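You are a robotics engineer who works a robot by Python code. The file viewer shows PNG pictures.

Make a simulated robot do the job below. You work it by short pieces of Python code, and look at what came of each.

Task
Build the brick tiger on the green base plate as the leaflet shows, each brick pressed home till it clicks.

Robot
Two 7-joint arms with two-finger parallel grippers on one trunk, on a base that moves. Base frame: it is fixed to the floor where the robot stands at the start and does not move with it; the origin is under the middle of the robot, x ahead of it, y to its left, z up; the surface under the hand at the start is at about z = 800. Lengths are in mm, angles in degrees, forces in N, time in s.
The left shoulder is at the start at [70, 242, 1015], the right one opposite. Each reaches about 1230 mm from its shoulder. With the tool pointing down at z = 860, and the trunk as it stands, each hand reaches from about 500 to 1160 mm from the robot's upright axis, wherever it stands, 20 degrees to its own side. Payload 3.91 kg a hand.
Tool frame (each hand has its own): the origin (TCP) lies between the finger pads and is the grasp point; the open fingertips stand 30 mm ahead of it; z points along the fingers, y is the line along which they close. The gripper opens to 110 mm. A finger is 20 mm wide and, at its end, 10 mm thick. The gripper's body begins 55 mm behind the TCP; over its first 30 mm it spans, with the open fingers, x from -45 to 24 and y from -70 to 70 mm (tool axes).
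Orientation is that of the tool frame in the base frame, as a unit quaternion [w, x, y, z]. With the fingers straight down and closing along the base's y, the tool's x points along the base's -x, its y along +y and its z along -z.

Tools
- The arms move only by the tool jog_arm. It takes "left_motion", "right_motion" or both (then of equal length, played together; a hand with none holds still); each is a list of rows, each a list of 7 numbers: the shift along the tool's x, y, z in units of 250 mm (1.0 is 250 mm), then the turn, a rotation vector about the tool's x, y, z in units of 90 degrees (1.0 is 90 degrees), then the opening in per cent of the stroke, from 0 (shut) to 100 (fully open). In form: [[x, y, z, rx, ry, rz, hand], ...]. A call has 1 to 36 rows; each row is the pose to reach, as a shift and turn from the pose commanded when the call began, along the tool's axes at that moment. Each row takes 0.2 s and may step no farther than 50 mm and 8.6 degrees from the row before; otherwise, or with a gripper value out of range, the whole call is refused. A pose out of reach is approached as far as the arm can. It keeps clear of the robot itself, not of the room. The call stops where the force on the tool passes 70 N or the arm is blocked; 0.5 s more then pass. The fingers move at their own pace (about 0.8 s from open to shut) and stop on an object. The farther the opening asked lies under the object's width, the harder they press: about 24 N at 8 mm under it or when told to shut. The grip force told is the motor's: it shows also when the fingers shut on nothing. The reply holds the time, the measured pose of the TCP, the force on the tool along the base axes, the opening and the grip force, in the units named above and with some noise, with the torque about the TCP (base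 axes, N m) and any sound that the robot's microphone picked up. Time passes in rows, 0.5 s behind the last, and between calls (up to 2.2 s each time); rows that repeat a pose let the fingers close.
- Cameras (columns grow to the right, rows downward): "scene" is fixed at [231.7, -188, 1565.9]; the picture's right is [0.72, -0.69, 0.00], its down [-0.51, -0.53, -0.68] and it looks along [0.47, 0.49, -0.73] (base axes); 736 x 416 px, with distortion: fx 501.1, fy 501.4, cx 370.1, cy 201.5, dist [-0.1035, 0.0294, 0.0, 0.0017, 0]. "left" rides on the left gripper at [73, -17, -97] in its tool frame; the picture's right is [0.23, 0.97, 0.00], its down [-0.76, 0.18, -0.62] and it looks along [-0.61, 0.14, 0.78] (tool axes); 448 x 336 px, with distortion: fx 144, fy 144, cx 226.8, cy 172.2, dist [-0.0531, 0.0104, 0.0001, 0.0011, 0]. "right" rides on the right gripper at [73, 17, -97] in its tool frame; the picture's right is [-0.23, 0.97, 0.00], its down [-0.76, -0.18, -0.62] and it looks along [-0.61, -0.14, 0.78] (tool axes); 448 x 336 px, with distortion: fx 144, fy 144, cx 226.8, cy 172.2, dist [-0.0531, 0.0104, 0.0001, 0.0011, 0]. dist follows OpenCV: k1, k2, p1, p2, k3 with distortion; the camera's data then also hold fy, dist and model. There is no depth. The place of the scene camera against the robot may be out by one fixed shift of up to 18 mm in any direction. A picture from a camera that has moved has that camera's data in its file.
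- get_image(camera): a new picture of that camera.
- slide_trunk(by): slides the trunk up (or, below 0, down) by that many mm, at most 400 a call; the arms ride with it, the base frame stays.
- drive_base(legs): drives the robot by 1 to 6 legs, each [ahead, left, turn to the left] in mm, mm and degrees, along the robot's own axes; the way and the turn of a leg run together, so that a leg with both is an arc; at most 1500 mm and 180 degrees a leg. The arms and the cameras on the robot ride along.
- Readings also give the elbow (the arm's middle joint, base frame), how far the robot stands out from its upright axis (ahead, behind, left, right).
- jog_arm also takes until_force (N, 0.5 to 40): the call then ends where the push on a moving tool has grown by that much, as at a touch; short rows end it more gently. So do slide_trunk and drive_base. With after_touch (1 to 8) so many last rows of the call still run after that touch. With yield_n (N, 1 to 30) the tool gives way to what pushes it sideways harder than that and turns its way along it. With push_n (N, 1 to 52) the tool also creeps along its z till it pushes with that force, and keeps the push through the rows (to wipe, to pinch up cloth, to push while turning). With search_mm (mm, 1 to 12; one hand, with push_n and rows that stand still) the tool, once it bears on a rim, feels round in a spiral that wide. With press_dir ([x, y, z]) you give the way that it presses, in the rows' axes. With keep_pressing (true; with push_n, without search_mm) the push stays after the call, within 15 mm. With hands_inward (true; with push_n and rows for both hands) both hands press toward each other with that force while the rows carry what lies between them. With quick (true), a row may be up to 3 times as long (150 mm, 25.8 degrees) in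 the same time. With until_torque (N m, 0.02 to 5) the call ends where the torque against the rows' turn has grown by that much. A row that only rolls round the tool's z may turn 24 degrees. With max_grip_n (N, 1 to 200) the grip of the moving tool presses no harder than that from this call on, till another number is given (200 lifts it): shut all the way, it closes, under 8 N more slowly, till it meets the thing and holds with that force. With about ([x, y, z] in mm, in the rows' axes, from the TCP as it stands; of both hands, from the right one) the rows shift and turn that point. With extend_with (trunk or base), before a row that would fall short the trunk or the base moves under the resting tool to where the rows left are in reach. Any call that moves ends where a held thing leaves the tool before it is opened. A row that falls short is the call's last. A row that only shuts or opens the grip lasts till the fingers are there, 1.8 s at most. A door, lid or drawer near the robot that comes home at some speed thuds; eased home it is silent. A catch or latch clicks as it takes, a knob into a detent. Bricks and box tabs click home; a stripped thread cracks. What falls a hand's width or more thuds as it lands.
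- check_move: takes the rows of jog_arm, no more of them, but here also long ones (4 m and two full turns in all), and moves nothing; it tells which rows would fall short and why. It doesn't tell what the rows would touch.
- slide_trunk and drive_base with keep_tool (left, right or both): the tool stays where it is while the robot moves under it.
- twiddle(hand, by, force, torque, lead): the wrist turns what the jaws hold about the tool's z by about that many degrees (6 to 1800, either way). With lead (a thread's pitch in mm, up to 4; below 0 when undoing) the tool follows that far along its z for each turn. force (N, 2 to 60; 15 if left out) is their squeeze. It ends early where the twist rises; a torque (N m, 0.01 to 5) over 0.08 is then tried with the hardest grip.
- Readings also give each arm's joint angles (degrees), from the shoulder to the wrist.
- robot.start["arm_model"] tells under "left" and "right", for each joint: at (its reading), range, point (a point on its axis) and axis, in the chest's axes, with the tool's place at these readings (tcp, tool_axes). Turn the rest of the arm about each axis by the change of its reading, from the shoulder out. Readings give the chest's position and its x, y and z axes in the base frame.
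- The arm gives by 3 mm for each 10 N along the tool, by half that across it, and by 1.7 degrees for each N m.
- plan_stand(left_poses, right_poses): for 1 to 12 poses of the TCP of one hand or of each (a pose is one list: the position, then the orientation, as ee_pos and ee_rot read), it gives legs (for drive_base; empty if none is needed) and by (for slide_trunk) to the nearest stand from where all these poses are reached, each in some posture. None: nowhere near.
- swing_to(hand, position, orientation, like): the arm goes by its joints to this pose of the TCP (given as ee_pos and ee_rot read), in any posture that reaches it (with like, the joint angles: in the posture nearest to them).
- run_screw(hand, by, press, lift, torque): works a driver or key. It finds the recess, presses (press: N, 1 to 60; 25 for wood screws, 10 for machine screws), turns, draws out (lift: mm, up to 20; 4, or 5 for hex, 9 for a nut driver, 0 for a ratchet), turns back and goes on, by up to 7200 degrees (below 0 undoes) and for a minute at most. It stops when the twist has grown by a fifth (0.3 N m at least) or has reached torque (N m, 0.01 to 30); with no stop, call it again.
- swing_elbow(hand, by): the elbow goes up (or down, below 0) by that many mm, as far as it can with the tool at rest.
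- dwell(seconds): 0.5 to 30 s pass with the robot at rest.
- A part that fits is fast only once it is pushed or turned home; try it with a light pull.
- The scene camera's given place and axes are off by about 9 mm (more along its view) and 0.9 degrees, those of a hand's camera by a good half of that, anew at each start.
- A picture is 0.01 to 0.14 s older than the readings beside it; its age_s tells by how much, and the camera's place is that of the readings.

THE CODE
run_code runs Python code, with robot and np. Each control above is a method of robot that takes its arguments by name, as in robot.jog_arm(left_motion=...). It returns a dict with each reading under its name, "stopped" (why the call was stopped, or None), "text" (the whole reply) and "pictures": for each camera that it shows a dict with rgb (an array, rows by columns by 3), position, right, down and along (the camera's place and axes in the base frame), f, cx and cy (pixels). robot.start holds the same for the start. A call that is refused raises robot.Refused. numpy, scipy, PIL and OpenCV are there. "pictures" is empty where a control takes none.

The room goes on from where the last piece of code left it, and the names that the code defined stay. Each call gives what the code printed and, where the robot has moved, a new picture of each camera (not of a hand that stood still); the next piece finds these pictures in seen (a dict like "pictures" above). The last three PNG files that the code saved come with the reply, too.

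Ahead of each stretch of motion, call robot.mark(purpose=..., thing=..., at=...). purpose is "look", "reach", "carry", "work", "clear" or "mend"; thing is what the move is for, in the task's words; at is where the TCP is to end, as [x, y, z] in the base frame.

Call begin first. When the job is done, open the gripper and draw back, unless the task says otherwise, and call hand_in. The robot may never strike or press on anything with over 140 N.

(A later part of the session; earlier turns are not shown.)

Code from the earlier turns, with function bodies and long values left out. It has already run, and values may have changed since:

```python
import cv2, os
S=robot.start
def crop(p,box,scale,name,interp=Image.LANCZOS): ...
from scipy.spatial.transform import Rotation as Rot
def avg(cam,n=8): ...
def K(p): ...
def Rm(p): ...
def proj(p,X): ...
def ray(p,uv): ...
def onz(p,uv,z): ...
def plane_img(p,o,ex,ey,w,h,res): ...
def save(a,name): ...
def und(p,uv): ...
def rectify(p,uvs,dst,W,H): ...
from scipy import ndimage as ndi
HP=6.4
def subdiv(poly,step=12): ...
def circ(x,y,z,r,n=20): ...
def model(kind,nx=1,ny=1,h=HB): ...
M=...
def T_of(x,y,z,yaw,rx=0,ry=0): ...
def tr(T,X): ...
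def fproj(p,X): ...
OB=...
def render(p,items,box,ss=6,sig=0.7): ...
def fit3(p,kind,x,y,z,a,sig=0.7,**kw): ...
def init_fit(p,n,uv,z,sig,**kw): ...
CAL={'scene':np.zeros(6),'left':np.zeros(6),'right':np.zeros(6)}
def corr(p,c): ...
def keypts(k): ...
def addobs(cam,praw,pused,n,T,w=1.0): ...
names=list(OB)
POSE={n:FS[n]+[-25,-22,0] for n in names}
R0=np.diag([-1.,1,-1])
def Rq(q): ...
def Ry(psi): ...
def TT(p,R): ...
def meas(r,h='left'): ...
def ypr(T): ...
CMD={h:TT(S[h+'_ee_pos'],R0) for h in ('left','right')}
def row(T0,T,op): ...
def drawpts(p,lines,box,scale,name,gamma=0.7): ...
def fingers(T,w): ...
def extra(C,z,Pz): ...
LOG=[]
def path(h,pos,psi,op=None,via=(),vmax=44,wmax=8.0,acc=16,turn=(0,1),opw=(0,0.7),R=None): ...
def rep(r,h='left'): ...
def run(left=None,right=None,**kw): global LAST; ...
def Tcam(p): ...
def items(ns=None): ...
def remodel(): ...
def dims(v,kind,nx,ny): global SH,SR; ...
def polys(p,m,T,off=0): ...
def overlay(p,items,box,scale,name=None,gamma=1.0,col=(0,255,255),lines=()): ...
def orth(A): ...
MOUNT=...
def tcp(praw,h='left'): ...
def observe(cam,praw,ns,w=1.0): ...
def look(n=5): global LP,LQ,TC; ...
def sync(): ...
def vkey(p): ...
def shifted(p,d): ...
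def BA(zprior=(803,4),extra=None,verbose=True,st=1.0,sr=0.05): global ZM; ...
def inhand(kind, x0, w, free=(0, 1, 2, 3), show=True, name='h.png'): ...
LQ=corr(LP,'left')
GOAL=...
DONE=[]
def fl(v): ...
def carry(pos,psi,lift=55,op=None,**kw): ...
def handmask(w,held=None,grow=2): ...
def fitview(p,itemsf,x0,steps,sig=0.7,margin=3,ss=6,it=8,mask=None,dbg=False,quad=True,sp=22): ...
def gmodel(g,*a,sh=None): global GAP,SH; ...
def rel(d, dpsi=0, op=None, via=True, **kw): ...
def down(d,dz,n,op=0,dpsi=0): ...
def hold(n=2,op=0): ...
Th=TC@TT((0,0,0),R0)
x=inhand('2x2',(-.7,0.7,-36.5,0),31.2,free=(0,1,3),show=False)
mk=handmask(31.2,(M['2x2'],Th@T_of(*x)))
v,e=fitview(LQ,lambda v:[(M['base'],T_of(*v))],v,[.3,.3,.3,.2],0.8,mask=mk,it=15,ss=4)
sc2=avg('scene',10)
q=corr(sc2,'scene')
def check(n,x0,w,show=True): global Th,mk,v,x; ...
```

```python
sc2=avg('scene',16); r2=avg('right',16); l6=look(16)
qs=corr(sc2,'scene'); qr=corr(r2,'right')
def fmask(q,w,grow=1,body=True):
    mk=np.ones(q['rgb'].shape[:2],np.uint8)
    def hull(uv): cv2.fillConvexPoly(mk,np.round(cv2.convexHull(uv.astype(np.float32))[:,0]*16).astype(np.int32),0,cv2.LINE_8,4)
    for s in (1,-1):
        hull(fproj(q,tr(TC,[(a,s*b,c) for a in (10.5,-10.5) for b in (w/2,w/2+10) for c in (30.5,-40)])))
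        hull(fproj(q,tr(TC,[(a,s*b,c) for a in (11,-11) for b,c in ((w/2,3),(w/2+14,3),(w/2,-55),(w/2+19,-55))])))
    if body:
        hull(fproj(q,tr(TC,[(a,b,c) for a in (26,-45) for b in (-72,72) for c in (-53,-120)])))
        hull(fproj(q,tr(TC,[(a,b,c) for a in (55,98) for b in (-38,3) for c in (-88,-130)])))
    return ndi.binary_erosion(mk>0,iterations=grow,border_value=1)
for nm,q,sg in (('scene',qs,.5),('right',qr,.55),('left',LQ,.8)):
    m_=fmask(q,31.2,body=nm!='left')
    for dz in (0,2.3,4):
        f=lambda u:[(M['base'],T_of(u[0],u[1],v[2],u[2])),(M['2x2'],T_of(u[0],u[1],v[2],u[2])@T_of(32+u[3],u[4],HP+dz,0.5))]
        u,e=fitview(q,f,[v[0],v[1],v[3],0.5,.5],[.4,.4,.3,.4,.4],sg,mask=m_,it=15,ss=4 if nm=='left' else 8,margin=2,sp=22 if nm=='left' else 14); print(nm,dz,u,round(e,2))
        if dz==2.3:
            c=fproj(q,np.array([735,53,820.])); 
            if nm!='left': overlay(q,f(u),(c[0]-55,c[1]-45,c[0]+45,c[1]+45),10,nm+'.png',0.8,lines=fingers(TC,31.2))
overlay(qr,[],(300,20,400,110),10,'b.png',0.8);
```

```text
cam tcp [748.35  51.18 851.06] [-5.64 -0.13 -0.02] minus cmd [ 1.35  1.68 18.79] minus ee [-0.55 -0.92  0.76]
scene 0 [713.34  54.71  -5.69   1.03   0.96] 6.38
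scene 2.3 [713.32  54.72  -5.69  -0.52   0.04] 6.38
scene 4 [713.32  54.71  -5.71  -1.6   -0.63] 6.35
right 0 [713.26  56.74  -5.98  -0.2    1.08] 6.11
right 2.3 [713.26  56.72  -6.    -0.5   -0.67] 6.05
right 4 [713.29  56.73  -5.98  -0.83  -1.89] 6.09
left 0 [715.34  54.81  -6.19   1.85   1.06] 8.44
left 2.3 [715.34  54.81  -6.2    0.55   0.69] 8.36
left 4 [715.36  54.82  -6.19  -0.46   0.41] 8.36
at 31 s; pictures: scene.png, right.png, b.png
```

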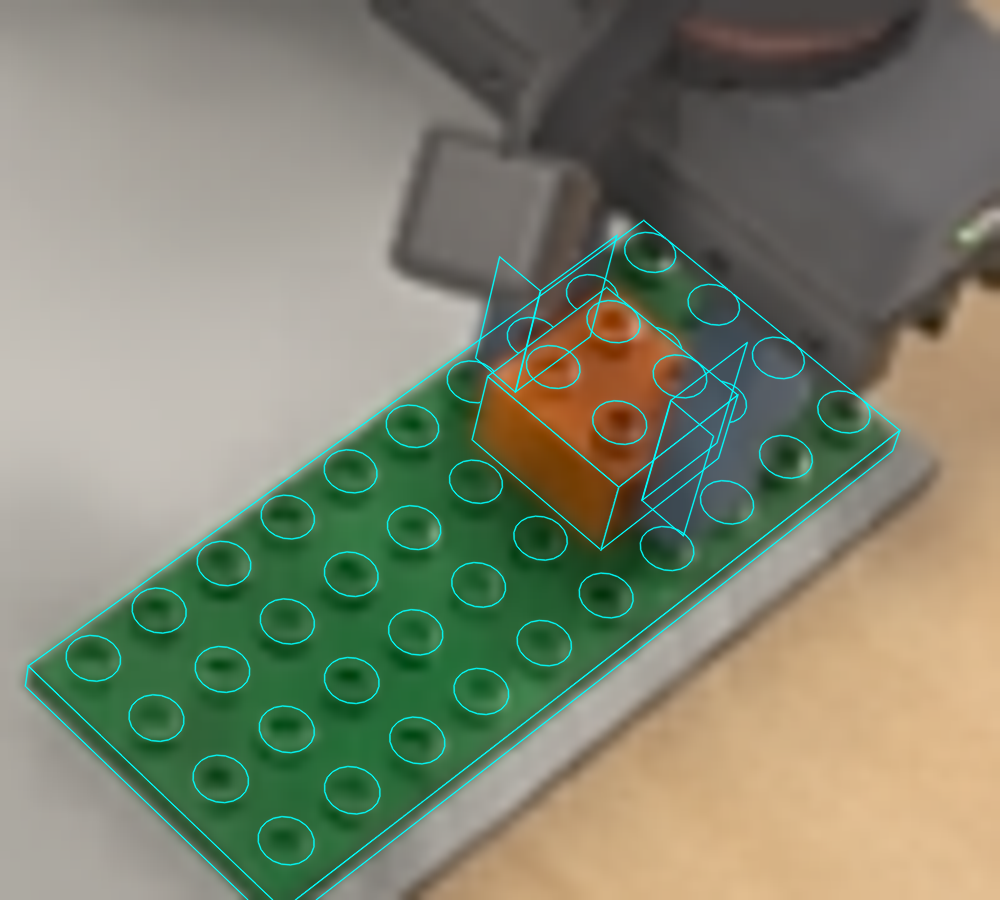

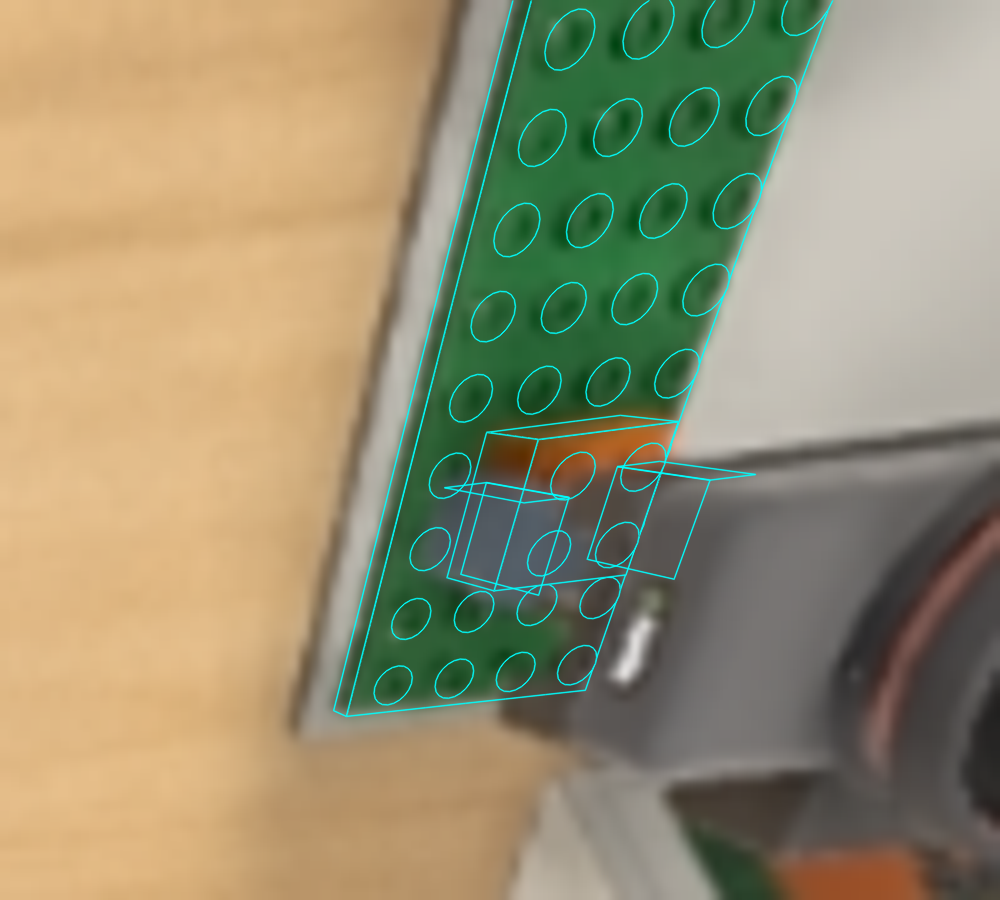

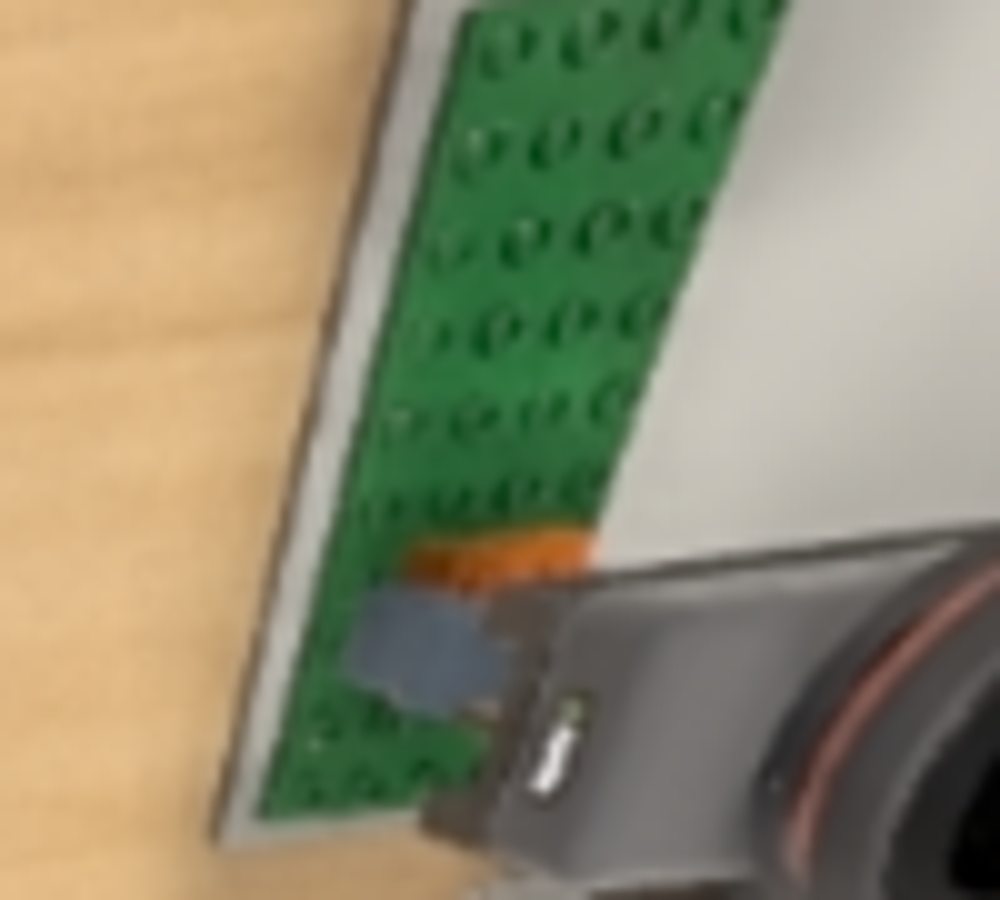

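```python
def chroma(q,box,scale):
    a=np.asarray(q['rgb'],float); s=a/(a.sum(-1,keepdims=True)+10)
    p=dict(q); p['rgb']=np.clip((s-0.33)*600+128,0,255); return p
out=[]
for q,u in ((qs,(713.32,54.72,v[2],-5.69)),(qr,(713.26,56.72,v[2],-6.0))):
    Tt=T_of(*u)@np.linalg.inv(T_of(*v))@TC
    c=fproj(q,tr(Tt,(0,-15,25))); box=(c[0]-18,c[1]-18,c[0]+18,c[1]+18); box=[int(b) for b in box]
    ln=[tr(Tt,[(10,-15.6,30),(10,-25.6,30),(-10,-25.6,30),(-10,-25.6,3),(10,-25.6,3),(10,-15.6,3)])]
    out.append(np.hstack([overlay(q,[],box,18,None,0.7,lines=ln),overlay(chroma(q,box,18),[],box,18,None,1,lines=ln,col=(255,255,255))]))
save(np.vstack(out),'a.png')
overlay(chroma(LQ,0,0),[],(185,110,280,190),13,'b.png',1,lines=fingers(TC,31.2),col=(255,255,255));
```

```text
at 31 s; pictures: a.png, b.png
```

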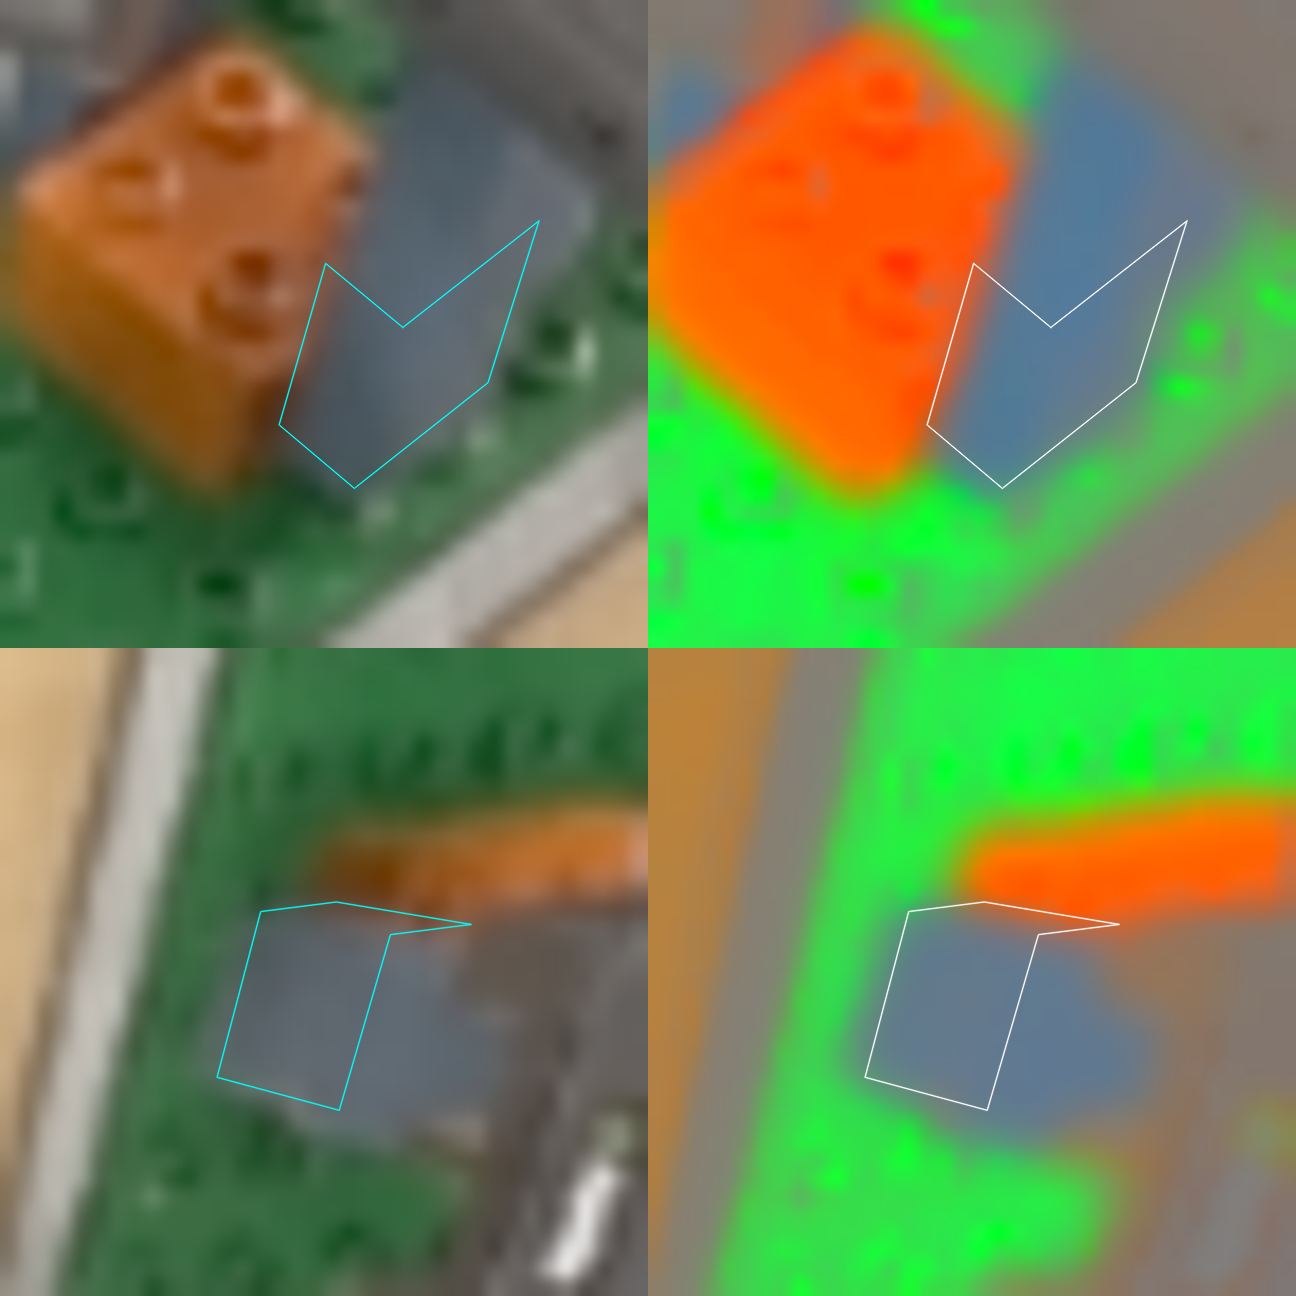

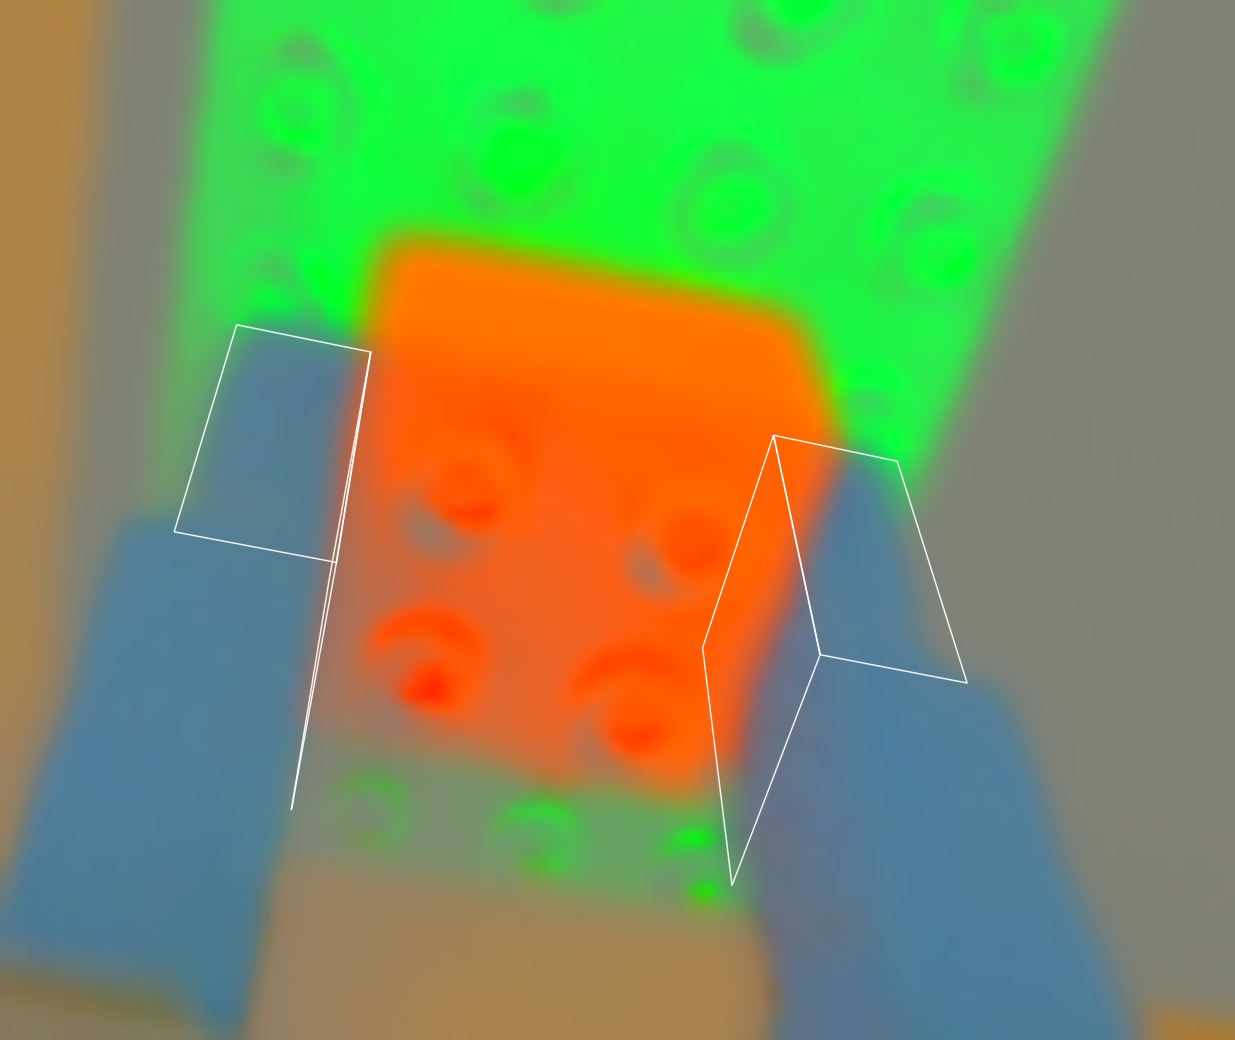

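```python
TIP=34.6
CAL['left'][:3]+=MOUNT['left'][:3,:3].T@np.array([2.3,-0.7,0])
def fingers(T,w):
    out=[]
    for s in (1,-1):
        out.append(tr(T,[(10,s*w/2,TIP),(-10,s*w/2,TIP),(-10,s*w/2,6),(10,s*w/2,6)]))
        out.append(tr(T,[(10,s*w/2,TIP),(10,s*(w/2+10),TIP),(10,s*(w/2+10),6),(10,s*w/2,6)]))
    return out
def handmask(w,held=None,grow=2):
    mk=np.ones(LP['rgb'].shape[:2],np.uint8)
    def hull(uv): cv2.fillConvexPoly(mk,np.round(cv2.convexHull(uv.astype(np.float32))[:,0]*16).astype(np.int32),0,cv2.LINE_8,4)
    for s in (1,-1):
        hull(fproj(LQ,tr(TC,[(a,s*b,c) for a in (10.5,-10.5) for b in (w/2,w/2+10) for c in (TIP+.5,-40)])))
        hull(fproj(LQ,tr(TC,[(a,s*b,c) for a in (11,-11) for b,c in ((w/2,7),(w/2+14.5,7),(w/2,-50),(w/2+19.5,-50))])))
    if held is not None: hull(np.concatenate([uv for uv,l in polys(LQ,held[0],held[1])]))
    cv2.fillPoly(mk,[np.array([(116,176),(331,208),(356,244),(420,335),(0,335),(0,320),(88,210)],np.int32)],0)
    return ndi.binary_erosion(mk>0,iterations=grow,border_value=1)
def steps(L):
    T0=CMD['left']; A=T0[:3,:3]@R0; out=[]
    for s in L:
        R=Rot.from_euler('z',s[4] if len(s)>4 else 0,degrees=True).as_matrix()@T0[:3,:3]
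        out.append((TT(T0[:3,3]+A@np.array([s[0],s[1],0])+[0,0,s[2]],R),s[3]))
    return out
robot.mark(purpose='mend',thing='orange 2x2 brick (hind legs)',at=fl(TC[:3,3]+[-3,0,6]))
r=run(left=steps([(0,0,9,0),(0,0,15.5,0),(0,0,15.5,38),(-2,0,19,38,-.3),(-3.4,-.4,21.8,38,-.5),(-3.4,-.4,21.8,0,-.5)]))
v=v+[-2.3,-0.5,0,0]
check('Oc',(0,0,-42.5,0),31.2)
```

```text
t 33.5 left pos [743.7  51.5 853.2] ypr [-6.31  0.01  0.11] cmd [743.58  49.45 854.07] [-6.39  0.    0.  ] F [0.3, 0.1, 0.8] Tq [-0.03, -0.06, 0.01] w 31.1 grip 24.0 stopped None
    left joints allow a turn about the tool's z of: [230.0, -110.0]
cam tcp [743.95  50.12 853.3 ] [-6.37  0.01  0.07] minus cmd [ 0.37  0.67 -0.76] minus ee [ 0.25 -1.38  0.1 ]
in hand [  0.38   0.42 -42.5   -0.1    0.     0.  ] 8.5
[712.52  53.76 804.39  -7.4 ] 9.068062367007533
goal in hand frame [  0.37  -0.5  -42.51]
at 34 s; pictures: scene, left, a.png
```

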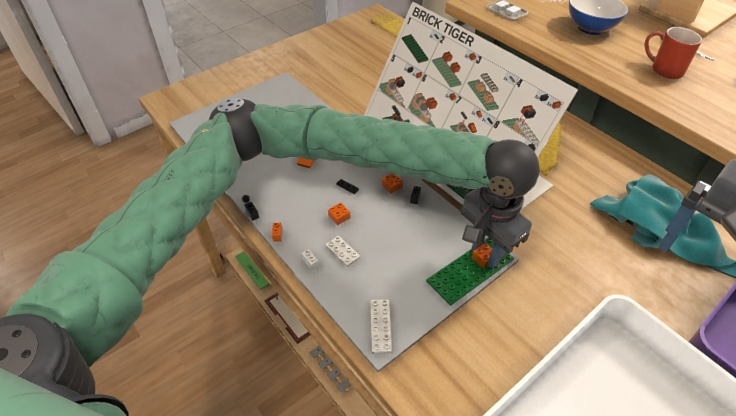

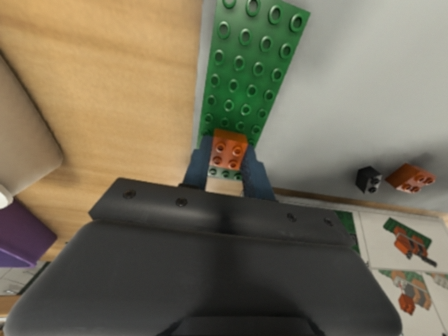

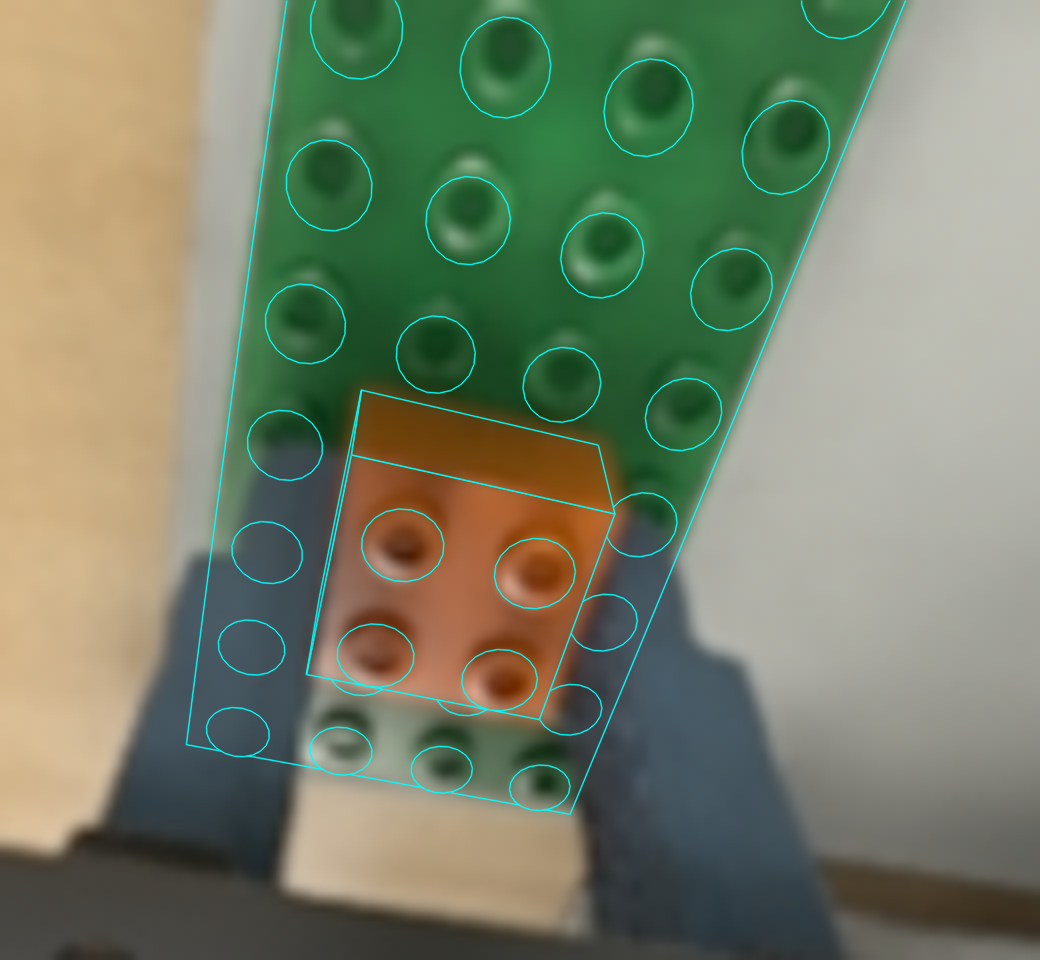

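```python
def fitbase(v0,mk,extra=(),multi=True):
    f=lambda v:[(M['base'],T_of(*v))]+[(M[OB[n][0]],T_of(*v)@T_of(*GOAL[n])) for n in extra]
    best=None
    for dx in ((-2,0,2) if multi else (0,)):
        u,e=fitview(LQ,f,np.array(v0)+[dx,0,0,0],[.3,.3,.3,.2],0.8,mask=mk,it=5,ss=3)
        if best is None or e<best[1]: best=(u,e)
    return fitview(LQ,f,best[0],[.3,.3,.3,.2],0.8,mask=mk,it=10,ss=4)
v,e=fitbase(v,mk); print(v,e,'goal in hand frame',tr(np.linalg.inv(Th)@T_of(*v),GOAL['Oc'][:3]))
x=inhand('2x2',(-1,0,-40,0),31.2,show=False)
overlay(LQ,[(M['base'],T_of(*v)),(M['2x2'],T_of(*v)@T_of(*GOAL['Oc']))],(170,80,300,200),8,'a.png',0.8);
```

```text
[710.13  53.89 805.17  -7.48] 8.020491210801039 goal in hand frame [ -2.02  -0.68 -41.73]
in hand [ -1.33  -0.   -39.51  -0.35   0.     0.  ] 8.1
at 34 s; pictures: a.png
```

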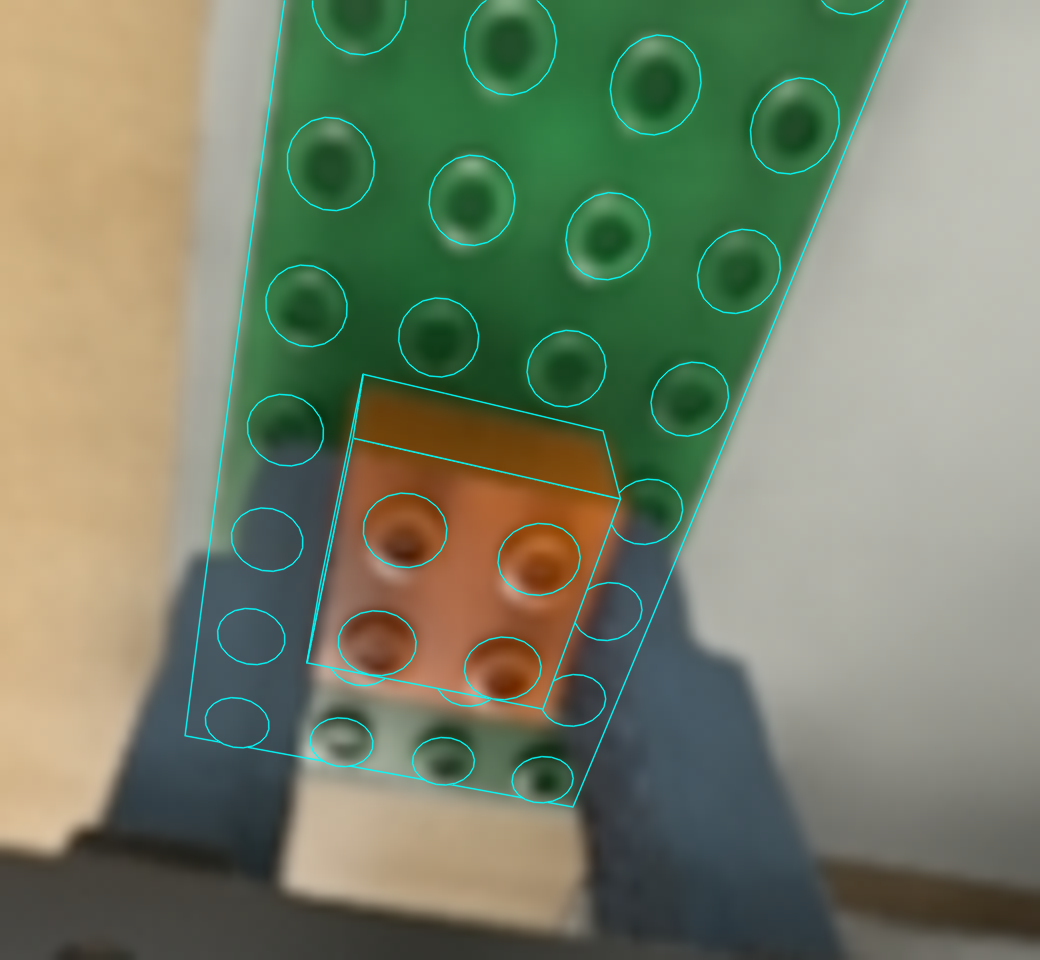

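```python
def check(n,x0,w,show=True,free=(0,1,3)):
    global Th,x,v,mk,G
    look(); Th=TC@TT((0,0,0),R0)
    x=inhand(OB[n][0],x0,w,free=free,show=False)
    mk=handmask(w,(M[OB[n][0]],Th@T_of(*x)))
    v,e=fitbase(v,mk,DONE)
    G=np.linalg.inv(Th)@T_of(*v)@T_of(*GOAL[n])
    print('base',v,round(e,1),'goal in hand frame',G[:3,3],np.degrees(np.arctan2(G[1,0],G[0,0])).round(2))
    if show: overlay(LQ,[(M['base'],T_of(*v))]+[(M[OB[k][0]],T_of(*v)@T_of(*GOAL[k])) for k in DONE+[n]],(170,80,300,200),8,'a.png',0.8)
robot.mark(purpose='work',thing='orange 2x2 brick (hind legs)',at=fl(TC[:3,3]-[0,0,3]))
r=run(left=down((0,0),14,6),until_force=30)
check('Oc',(-1.3,0,-39.5,0),31.2)
```

```text
t 34.9 left pos [744.9  51.7 849.9] ypr [-6.31  0.12  0.11] cmd [743.58  49.45 840.07] [-6.39  0.    0.  ] F [-1.8, 1.0, 23.2] Tq [0.08, 0.13, -0.02] w 30.5 grip 24.2 stopped None
    left joints allow a turn about the tool's z of: [230.0, -110.0] | heard: click
cam tcp [743.67  50.5  852.27] [-6.44  0.13  0.1 ] minus cmd [ 0.1   1.05 12.2 ] minus ee [-1.23 -1.2   2.37]
in hand [ -1.34  -0.01 -39.5   -0.45   0.     0.  ] 8.4
base [709.79  54.44 806.44  -7.53] 8.1 goal in hand frame [ -2.03  -0.56 -39.43] -1.09
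at 35 s; pictures: scene, a.png
```

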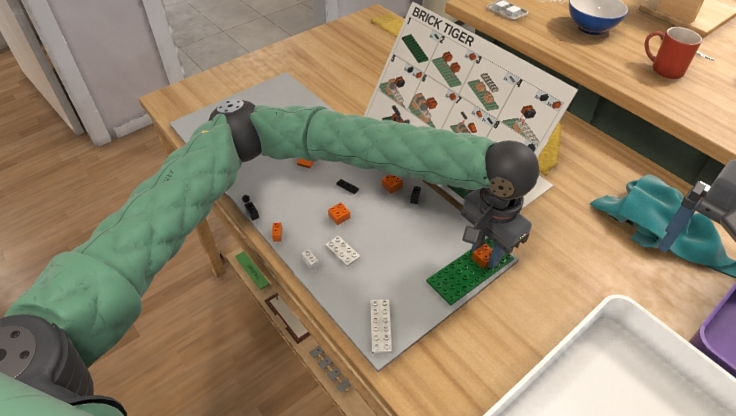

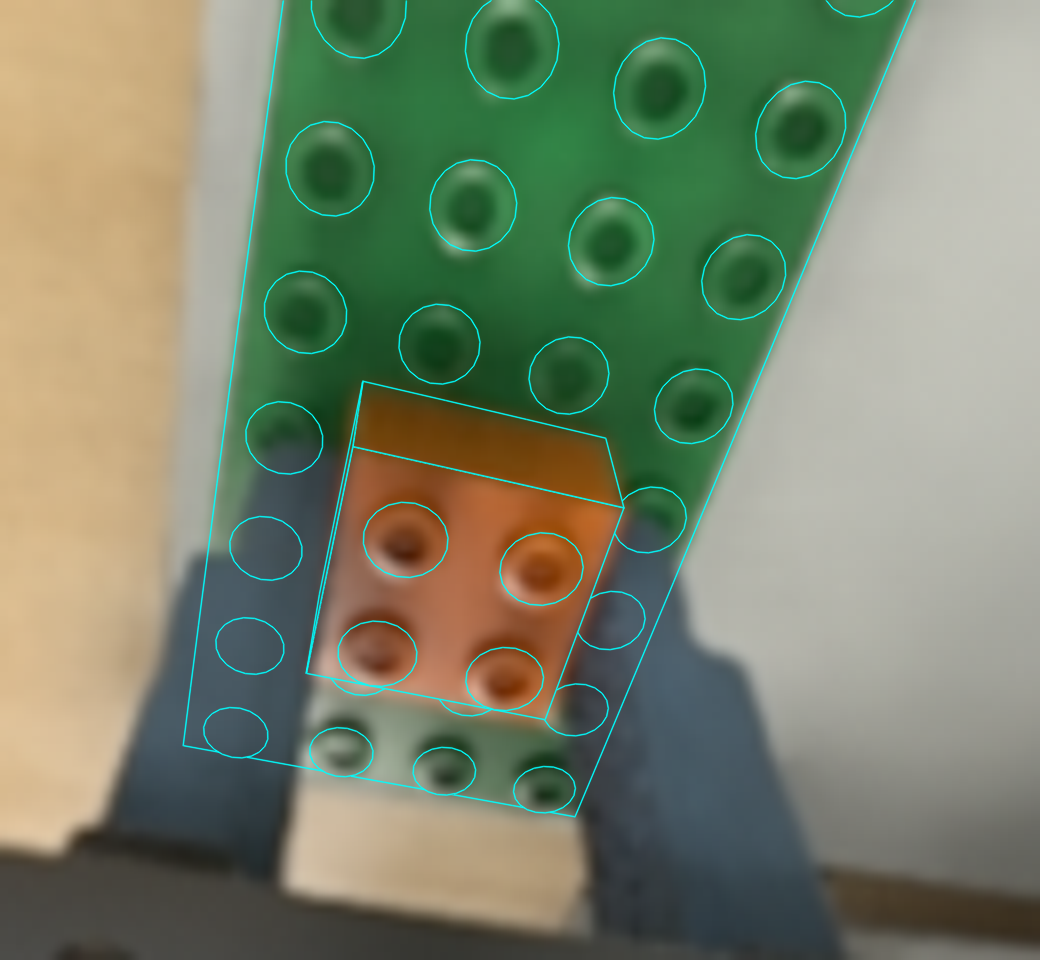

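```python
r=run(left=steps([(0,0,7,0),(0,0,12,0),(0,0,14.2,0),(0,0,14.2,0)]),until_force=None) if False else run(left=steps([(0,0,7,0),(0,0,12,0),(0,0,14.2,0)]))
check('Oc',(-1.3,0,-39.5,0),31.2,show=False)
```

```text
t 35.9 left pos [743.7  51.8 853.8] ypr [-6.19  0.12  0.11] cmd [743.58  49.45 854.27] [-6.39  0.    0.  ] F [-0.4, 0.4, -0.2] Tq [-0.01, -0.01, 0.01] w 30.5 grip 24.1 stopped None
    left joints allow a turn about the tool's z of: [230.0, -110.0]
cam tcp [744.43  49.04 854.93] [-6.3   0.09  0.14] minus cmd [ 0.85 -0.41  0.66] minus ee [ 0.73 -2.76  1.13]
in hand [ -1.39  -0.04 -39.5   -0.21   0.     0.  ] 8.0
base [710.56  52.95 808.98  -7.36] 7.7 goal in hand frame [ -2.03  -0.52 -39.55] -1.06
at 36 s; pictures: scene, left
```

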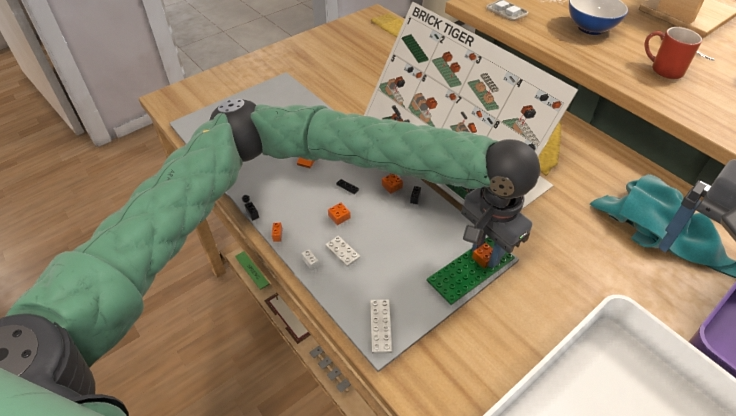

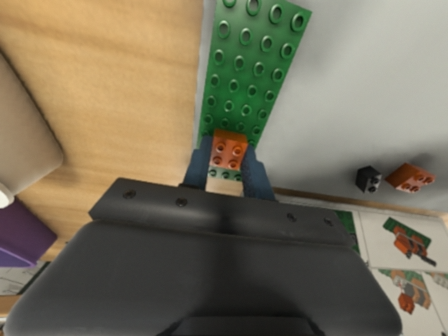

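```python
DONE.append('Oc'); OFF=np.array([0.5,1.0,-0.3]); ZM=805.5
for n in names: POSE[n]=POSE[n]+[-1.5,-0.7,0]
VB=np.array([710.2,53.8,805.6,-7.4])
robot.mark(purpose='clear',thing='orange 2x2 brick (hind legs)',at=fl(TC[:3,3]-[0,0,2.6]))
r=run(left=steps([(0,0,-2.7,0),(0,0,-2.7,44)]))
def hover(n,psi,op,dx=0,h=32,lift=50,thing='',zb=42.5,**kw):
    p=POSE[n]; c=np.array([p[0]-dx*np.cos(np.radians(psi)),p[1]-dx*np.sin(np.radians(psi)),ZM+TIP+h])
    robot.mark(purpose='reach',thing=thing,at=fl([c[0],c[1],ZM+zb]))
    return run(left=carry(c-OFF,psi,lift,op,acc=13,opw=(0.15,0.8),turn=kw.pop('turn',(0.08,0.95)),**kw))
def locate(n,w,others=(),show=True,box=(150,70,310,200)):
    global Th,G
    look(); Th=TC@TT((0,0,0),R0); mk=handmask(w); k=OB[n][0]; p=POSE[n]
    oth=[(M[OB[o][0]],T_of(*POSE[o][:2],ZM,POSE[o][2])) for o in others]
    for m_,T_ in oth:
        uv=np.concatenate([uv for uv,l in polys(LQ,m_,T_)]); a=np.zeros(mk.shape,np.uint8)
        cv2.fillConvexPoly(a,np.round(cv2.convexHull(uv.astype(np.float32))[:,0]).astype(np.int32),1); mk&=~ndi.binary_dilation(a>0,iterations=3)
    zm=TC[2,3]-(np.mean([TC[2,3],LAST['left_ee_pos'][2],CMD['left'][2,3]+OFF[2]])-ZM)
    best=None
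    for d in ((0,0),(2,0),(-2,0),(0,2),(0,-2)):
        u,e=fit3(LQ,k,p[0]+d[0],p[1]+d[1],zm,p[2],0.8,mask=mk,it=10,ss=4)
        if best is None or e<best[1]: best=(u,e)
    u,e=fit3(LQ,k,*best[0][:2],zm,best[0][2],0.8,mask=mk)
    G=np.linalg.inv(Th)@T_of(u[0],u[1],zm,u[2])
    print(n,u,round(e,1),'zm',round(zm,2),'in hand frame',G[:3,3],np.degrees(np.arctan2(G[1,0],G[0,0])).round(2))
    if k!='eye': print('free z',fitview(LQ,lambda v:[(M[k],T_of(*v))],[u[0],u[1],zm,u[2]],[.3,.3,.5,.6],0.8,mask=mk))
    if show: overlay(LQ,[(M[k],T_of(u[0],u[1],zm,u[2]))]+oth,box,7,'a.png',0.8,lines=fingers(TC,w))
    return u
r=hover('Ob',POSE['Ob'][2],44,thing='orange 2x2 brick (front legs)')
u=locate('Ob',44,['k1'])
```

```text
t 36.6 left pos [742.9  51.  849.1] ypr [-6.31  0.13  0.22] cmd [743.58  49.45 851.57] [-6.39  0.    0.  ] F [-0.4, -0.2, -0.2] Tq [-0.03, -0.04, -0.01] w 44.9 grip 0.0 stopped None
    left joints allow a turn about the tool's z of: [230.0, -110.0]
t 40.0 left pos [759.3 302.9 870.6] ypr [-9.4   0.21 -0.25] cmd [759.22 300.12 872.4 ] [-9.5  0.   0. ] F [1.1, -0.7, 0.4] Tq [-0.05, 0.01, 0.01] w 44.9 grip 0.1 stopped None
    left joints allow a turn about the tool's z of: [210.0, -130.0]
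cam tcp [759.38 300.88 870.43] [-9.66  0.25 -0.18] minus cmd [ 0.16  0.76 -1.97] minus ee [ 0.08 -2.02 -0.17]
Ob [759.51 301.02  -9.85] 6.1 zm 804.89 in hand frame [  0.39   0.37 -65.54] -0.19
free z (array([759.84, 301.04, 804.22, -10.01]), np.float64(6.13623720162635))
at 40 s; pictures: scene, left, a.png
```

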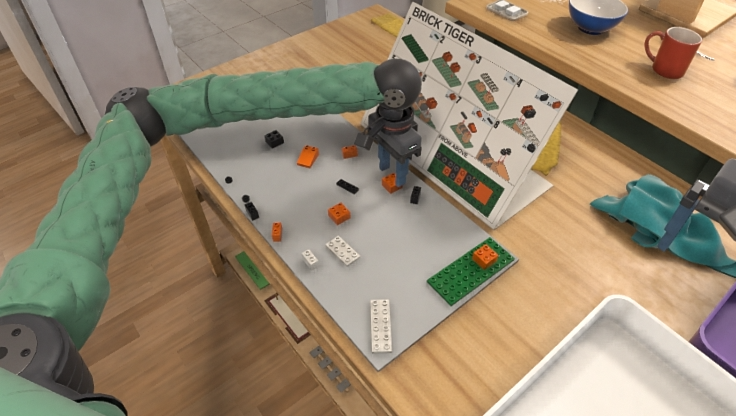

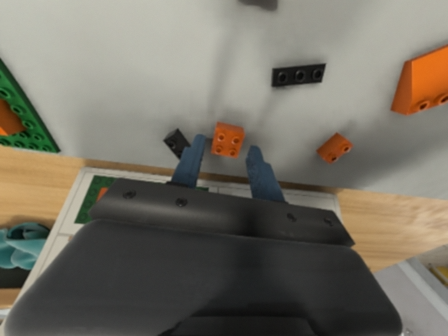

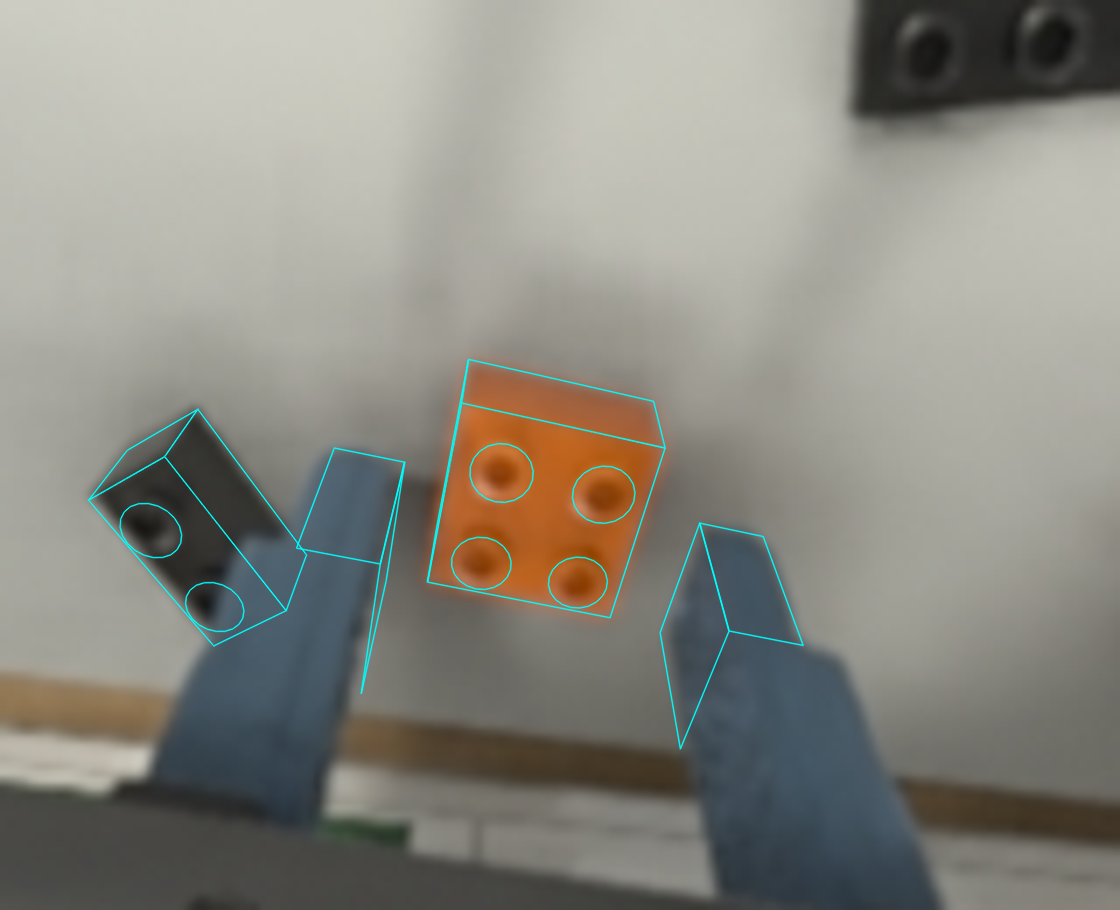

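```python
def scenebase(show=False):
    global VB
    q=corr(avg('scene',8),'scene')
    f=lambda u:[(M['base'],T_of(u[0],u[1],805.8,u[2]))]+[(M[OB[n][0]],T_of(u[0],u[1],805.8,u[2])@T_of(*GOAL[n])) for n in DONE]
    u,e=fitview(q,f,VB[[0,1,3]],[.4,.4,.3],.5,it=12,ss=6,margin=2,sp=14); print('scene base',u,round(e,1))
    VB=np.array([u[0]-0.3,u[1]-0.4,805.6,u[2]-0.5])
    if show: save(np.hstack([overlay(q,f(u),(420,205,530,315),7,None,0.8),overlay(q,[],(420,205,530,315),7,None,0.8)]),'s.png')
def grasp(dx,zb,dpsi=0,op=None,dz=None):
    d=G[:3,3]-[dx,0,-zb]
    if dz is not None: d[2]=dz
    w=rel(d,dpsi,op,acc=7,vmax=14,turn=(0,0.6))
    return run(left=w+[(w[-1][0],0)])
def bring(n,ih,dpsi=0,h=9,thing='',lift=50,**kw):
    global v
    v=VB.copy(); psi=VB[3]+0.55+dpsi
    g=tr(T_of(*VB),GOAL[n][:3])-T_of(0,0,0,psi)[:3,:3]@(np.array(ih[:3])-[.7,.55,0])
    robot.mark(purpose='carry',thing=thing,at=fl(g))
    return run(left=carry(g+[0,0,h]-OFF,psi,lift,acc=12,turn=kw.pop('turn',(0.1,0.9)),**kw))
scenebase(); OFF=np.array([0.3,1.2,-1.2])
r=grasp(0,42.3)
look(); x=inhand('2x2',(0,0,-42.5,0),31.2,show=False)
r=bring('Ob',x,thing='orange 2x2 brick (front legs)')
check('Ob',x,31.2,free=(0,1,2,3))
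```

```text
scene base [710.44  53.75  -7.2 ] 7.9
t 42.1 left pos [758.  300.9 848.2] ypr [-9.52  0.12  0.1 ] cmd [759.66 300.42 849.16] [-9.5  0.   0. ] F [-0.6, 0.1, 1.3] Tq [0.03, 0.05, 0.01] w 30.3 grip 24.0 stopped None
    left joints allow a turn about the tool's z of: [210.0, -130.0]
cam tcp [758.63 300.83 849.94] [-9.51  0.09  0.18] minus cmd [-1.03  0.4   0.78] minus ee [ 0.63 -0.07  1.74]
in hand [  1.49  -0.42 -44.04  -0.46   0.     0.  ] 7.9
t 45.4 left pos [678.2  59.6 866.6] ypr [-7.22  0.11 -0.12] cmd [677.46  57.5  866.24] [-7.15  0.    0.  ] F [-0.2, 0.0, -0.7] Tq [-0.01, 0.0, 0.02] w 30.3 grip 24.1 stopped None
    left joints allow a turn about the tool's z of: [240.0, -100.0]
cam tcp [678.27  58.61 866.57] [-7.28  0.24 -0.09] minus cmd [0.81 1.11 0.33] minus ee [ 0.07 -0.99 -0.03]
in hand [  0.04  -0.44 -41.39   0.18   0.     0.  ] 9.4
base [710.28  52.74 804.87  -7.38] 5.7 goal in hand frame [  0.73  -1.63 -55.3 ] -0.1
at 45 s; pictures: scene, left, a.png
```

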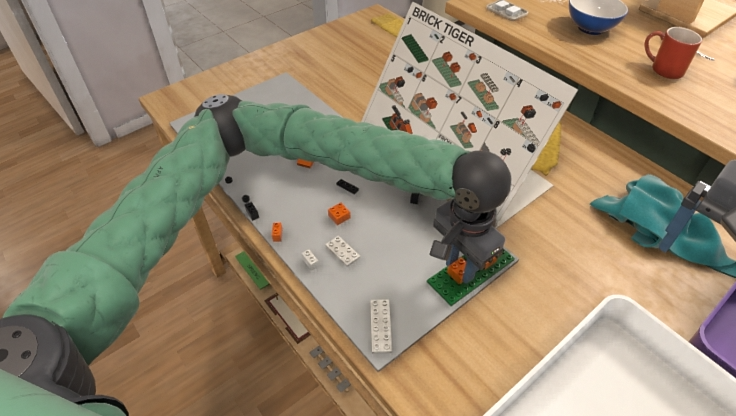

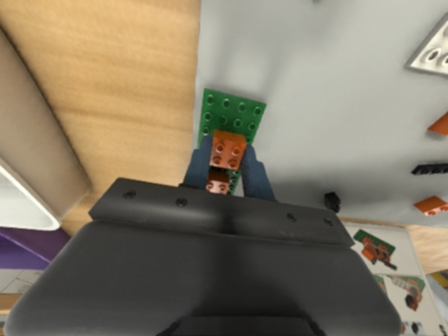

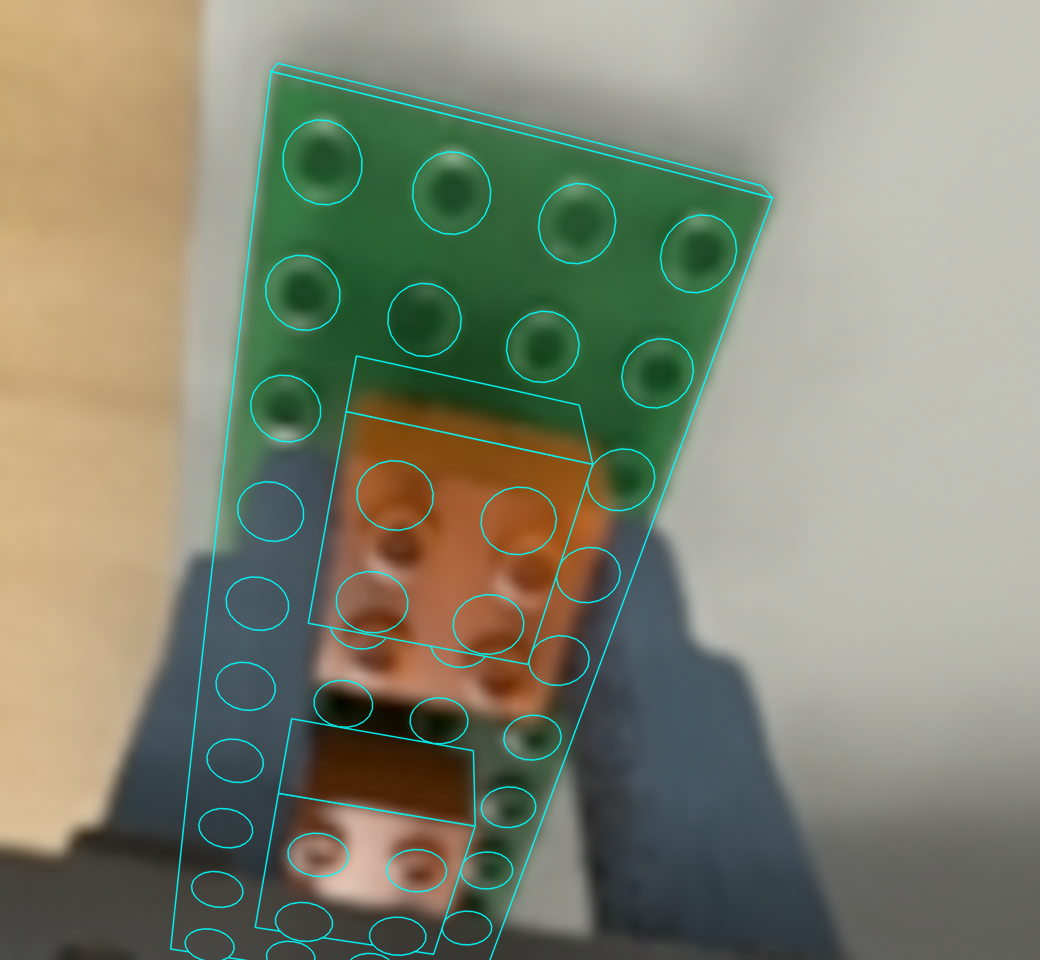

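```python
def press(d,gap,over=11,dpsi=0,force=30,thing='',op=0,pre=5.5):
    robot.mark(purpose='work',thing=thing,at=fl(TC[:3,3]+Th[:3,:3]@[d[0],d[1],0]-[0,0,gap]))
    L=[]; a=gap-pre
    if a>1.5: L+=[(d[0]*.7,d[1]*.7,-a*.45,op,dpsi*.7),(d[0],d[1],-a,op,dpsi)]
    else: a=0
    n=int(np.ceil((gap+over-a)/2.4))
    L+=[(d[0],d[1],-(a+(gap+over-a)*(i+1)/n),op,dpsi) for i in range(n)]
    return run(left=steps(L),until_force=force)
r=press((0.1,-0.8),11.8,dpsi=0.1,thing='orange 2x2 brick (front legs)')
check('Ob',(0.9,-.4,-43,0),30.5)
```

```text
t 47.7 left pos [676.   57.8 851.3] ypr [-7.22 -0.04 -0.57] cmd [677.46  56.69 843.44] [-7.05  0.    0.  ] F [-1.7, -4.3, 25.1] Tq [-0.06, 0.01, 0.06] w 30.9 grip 23.8 stopped None
    left joints allow a turn about the tool's z of: [240.0, -100.0] | heard: click
cam tcp [677.95  58.21 852.68] [-7.4  -0.08 -0.44] minus cmd [0.49 1.52 9.24] minus ee [1.95 0.41 1.38]
in hand [  2.25  -0.03 -43.    -0.16   0.     0.  ] 10.1
base [710.98  52.92 803.11  -7.8 ] 5.6 goal in hand frame [  1.38  -0.44 -43.17] -0.4
at 48 s; pictures: scene, left, a.png
```

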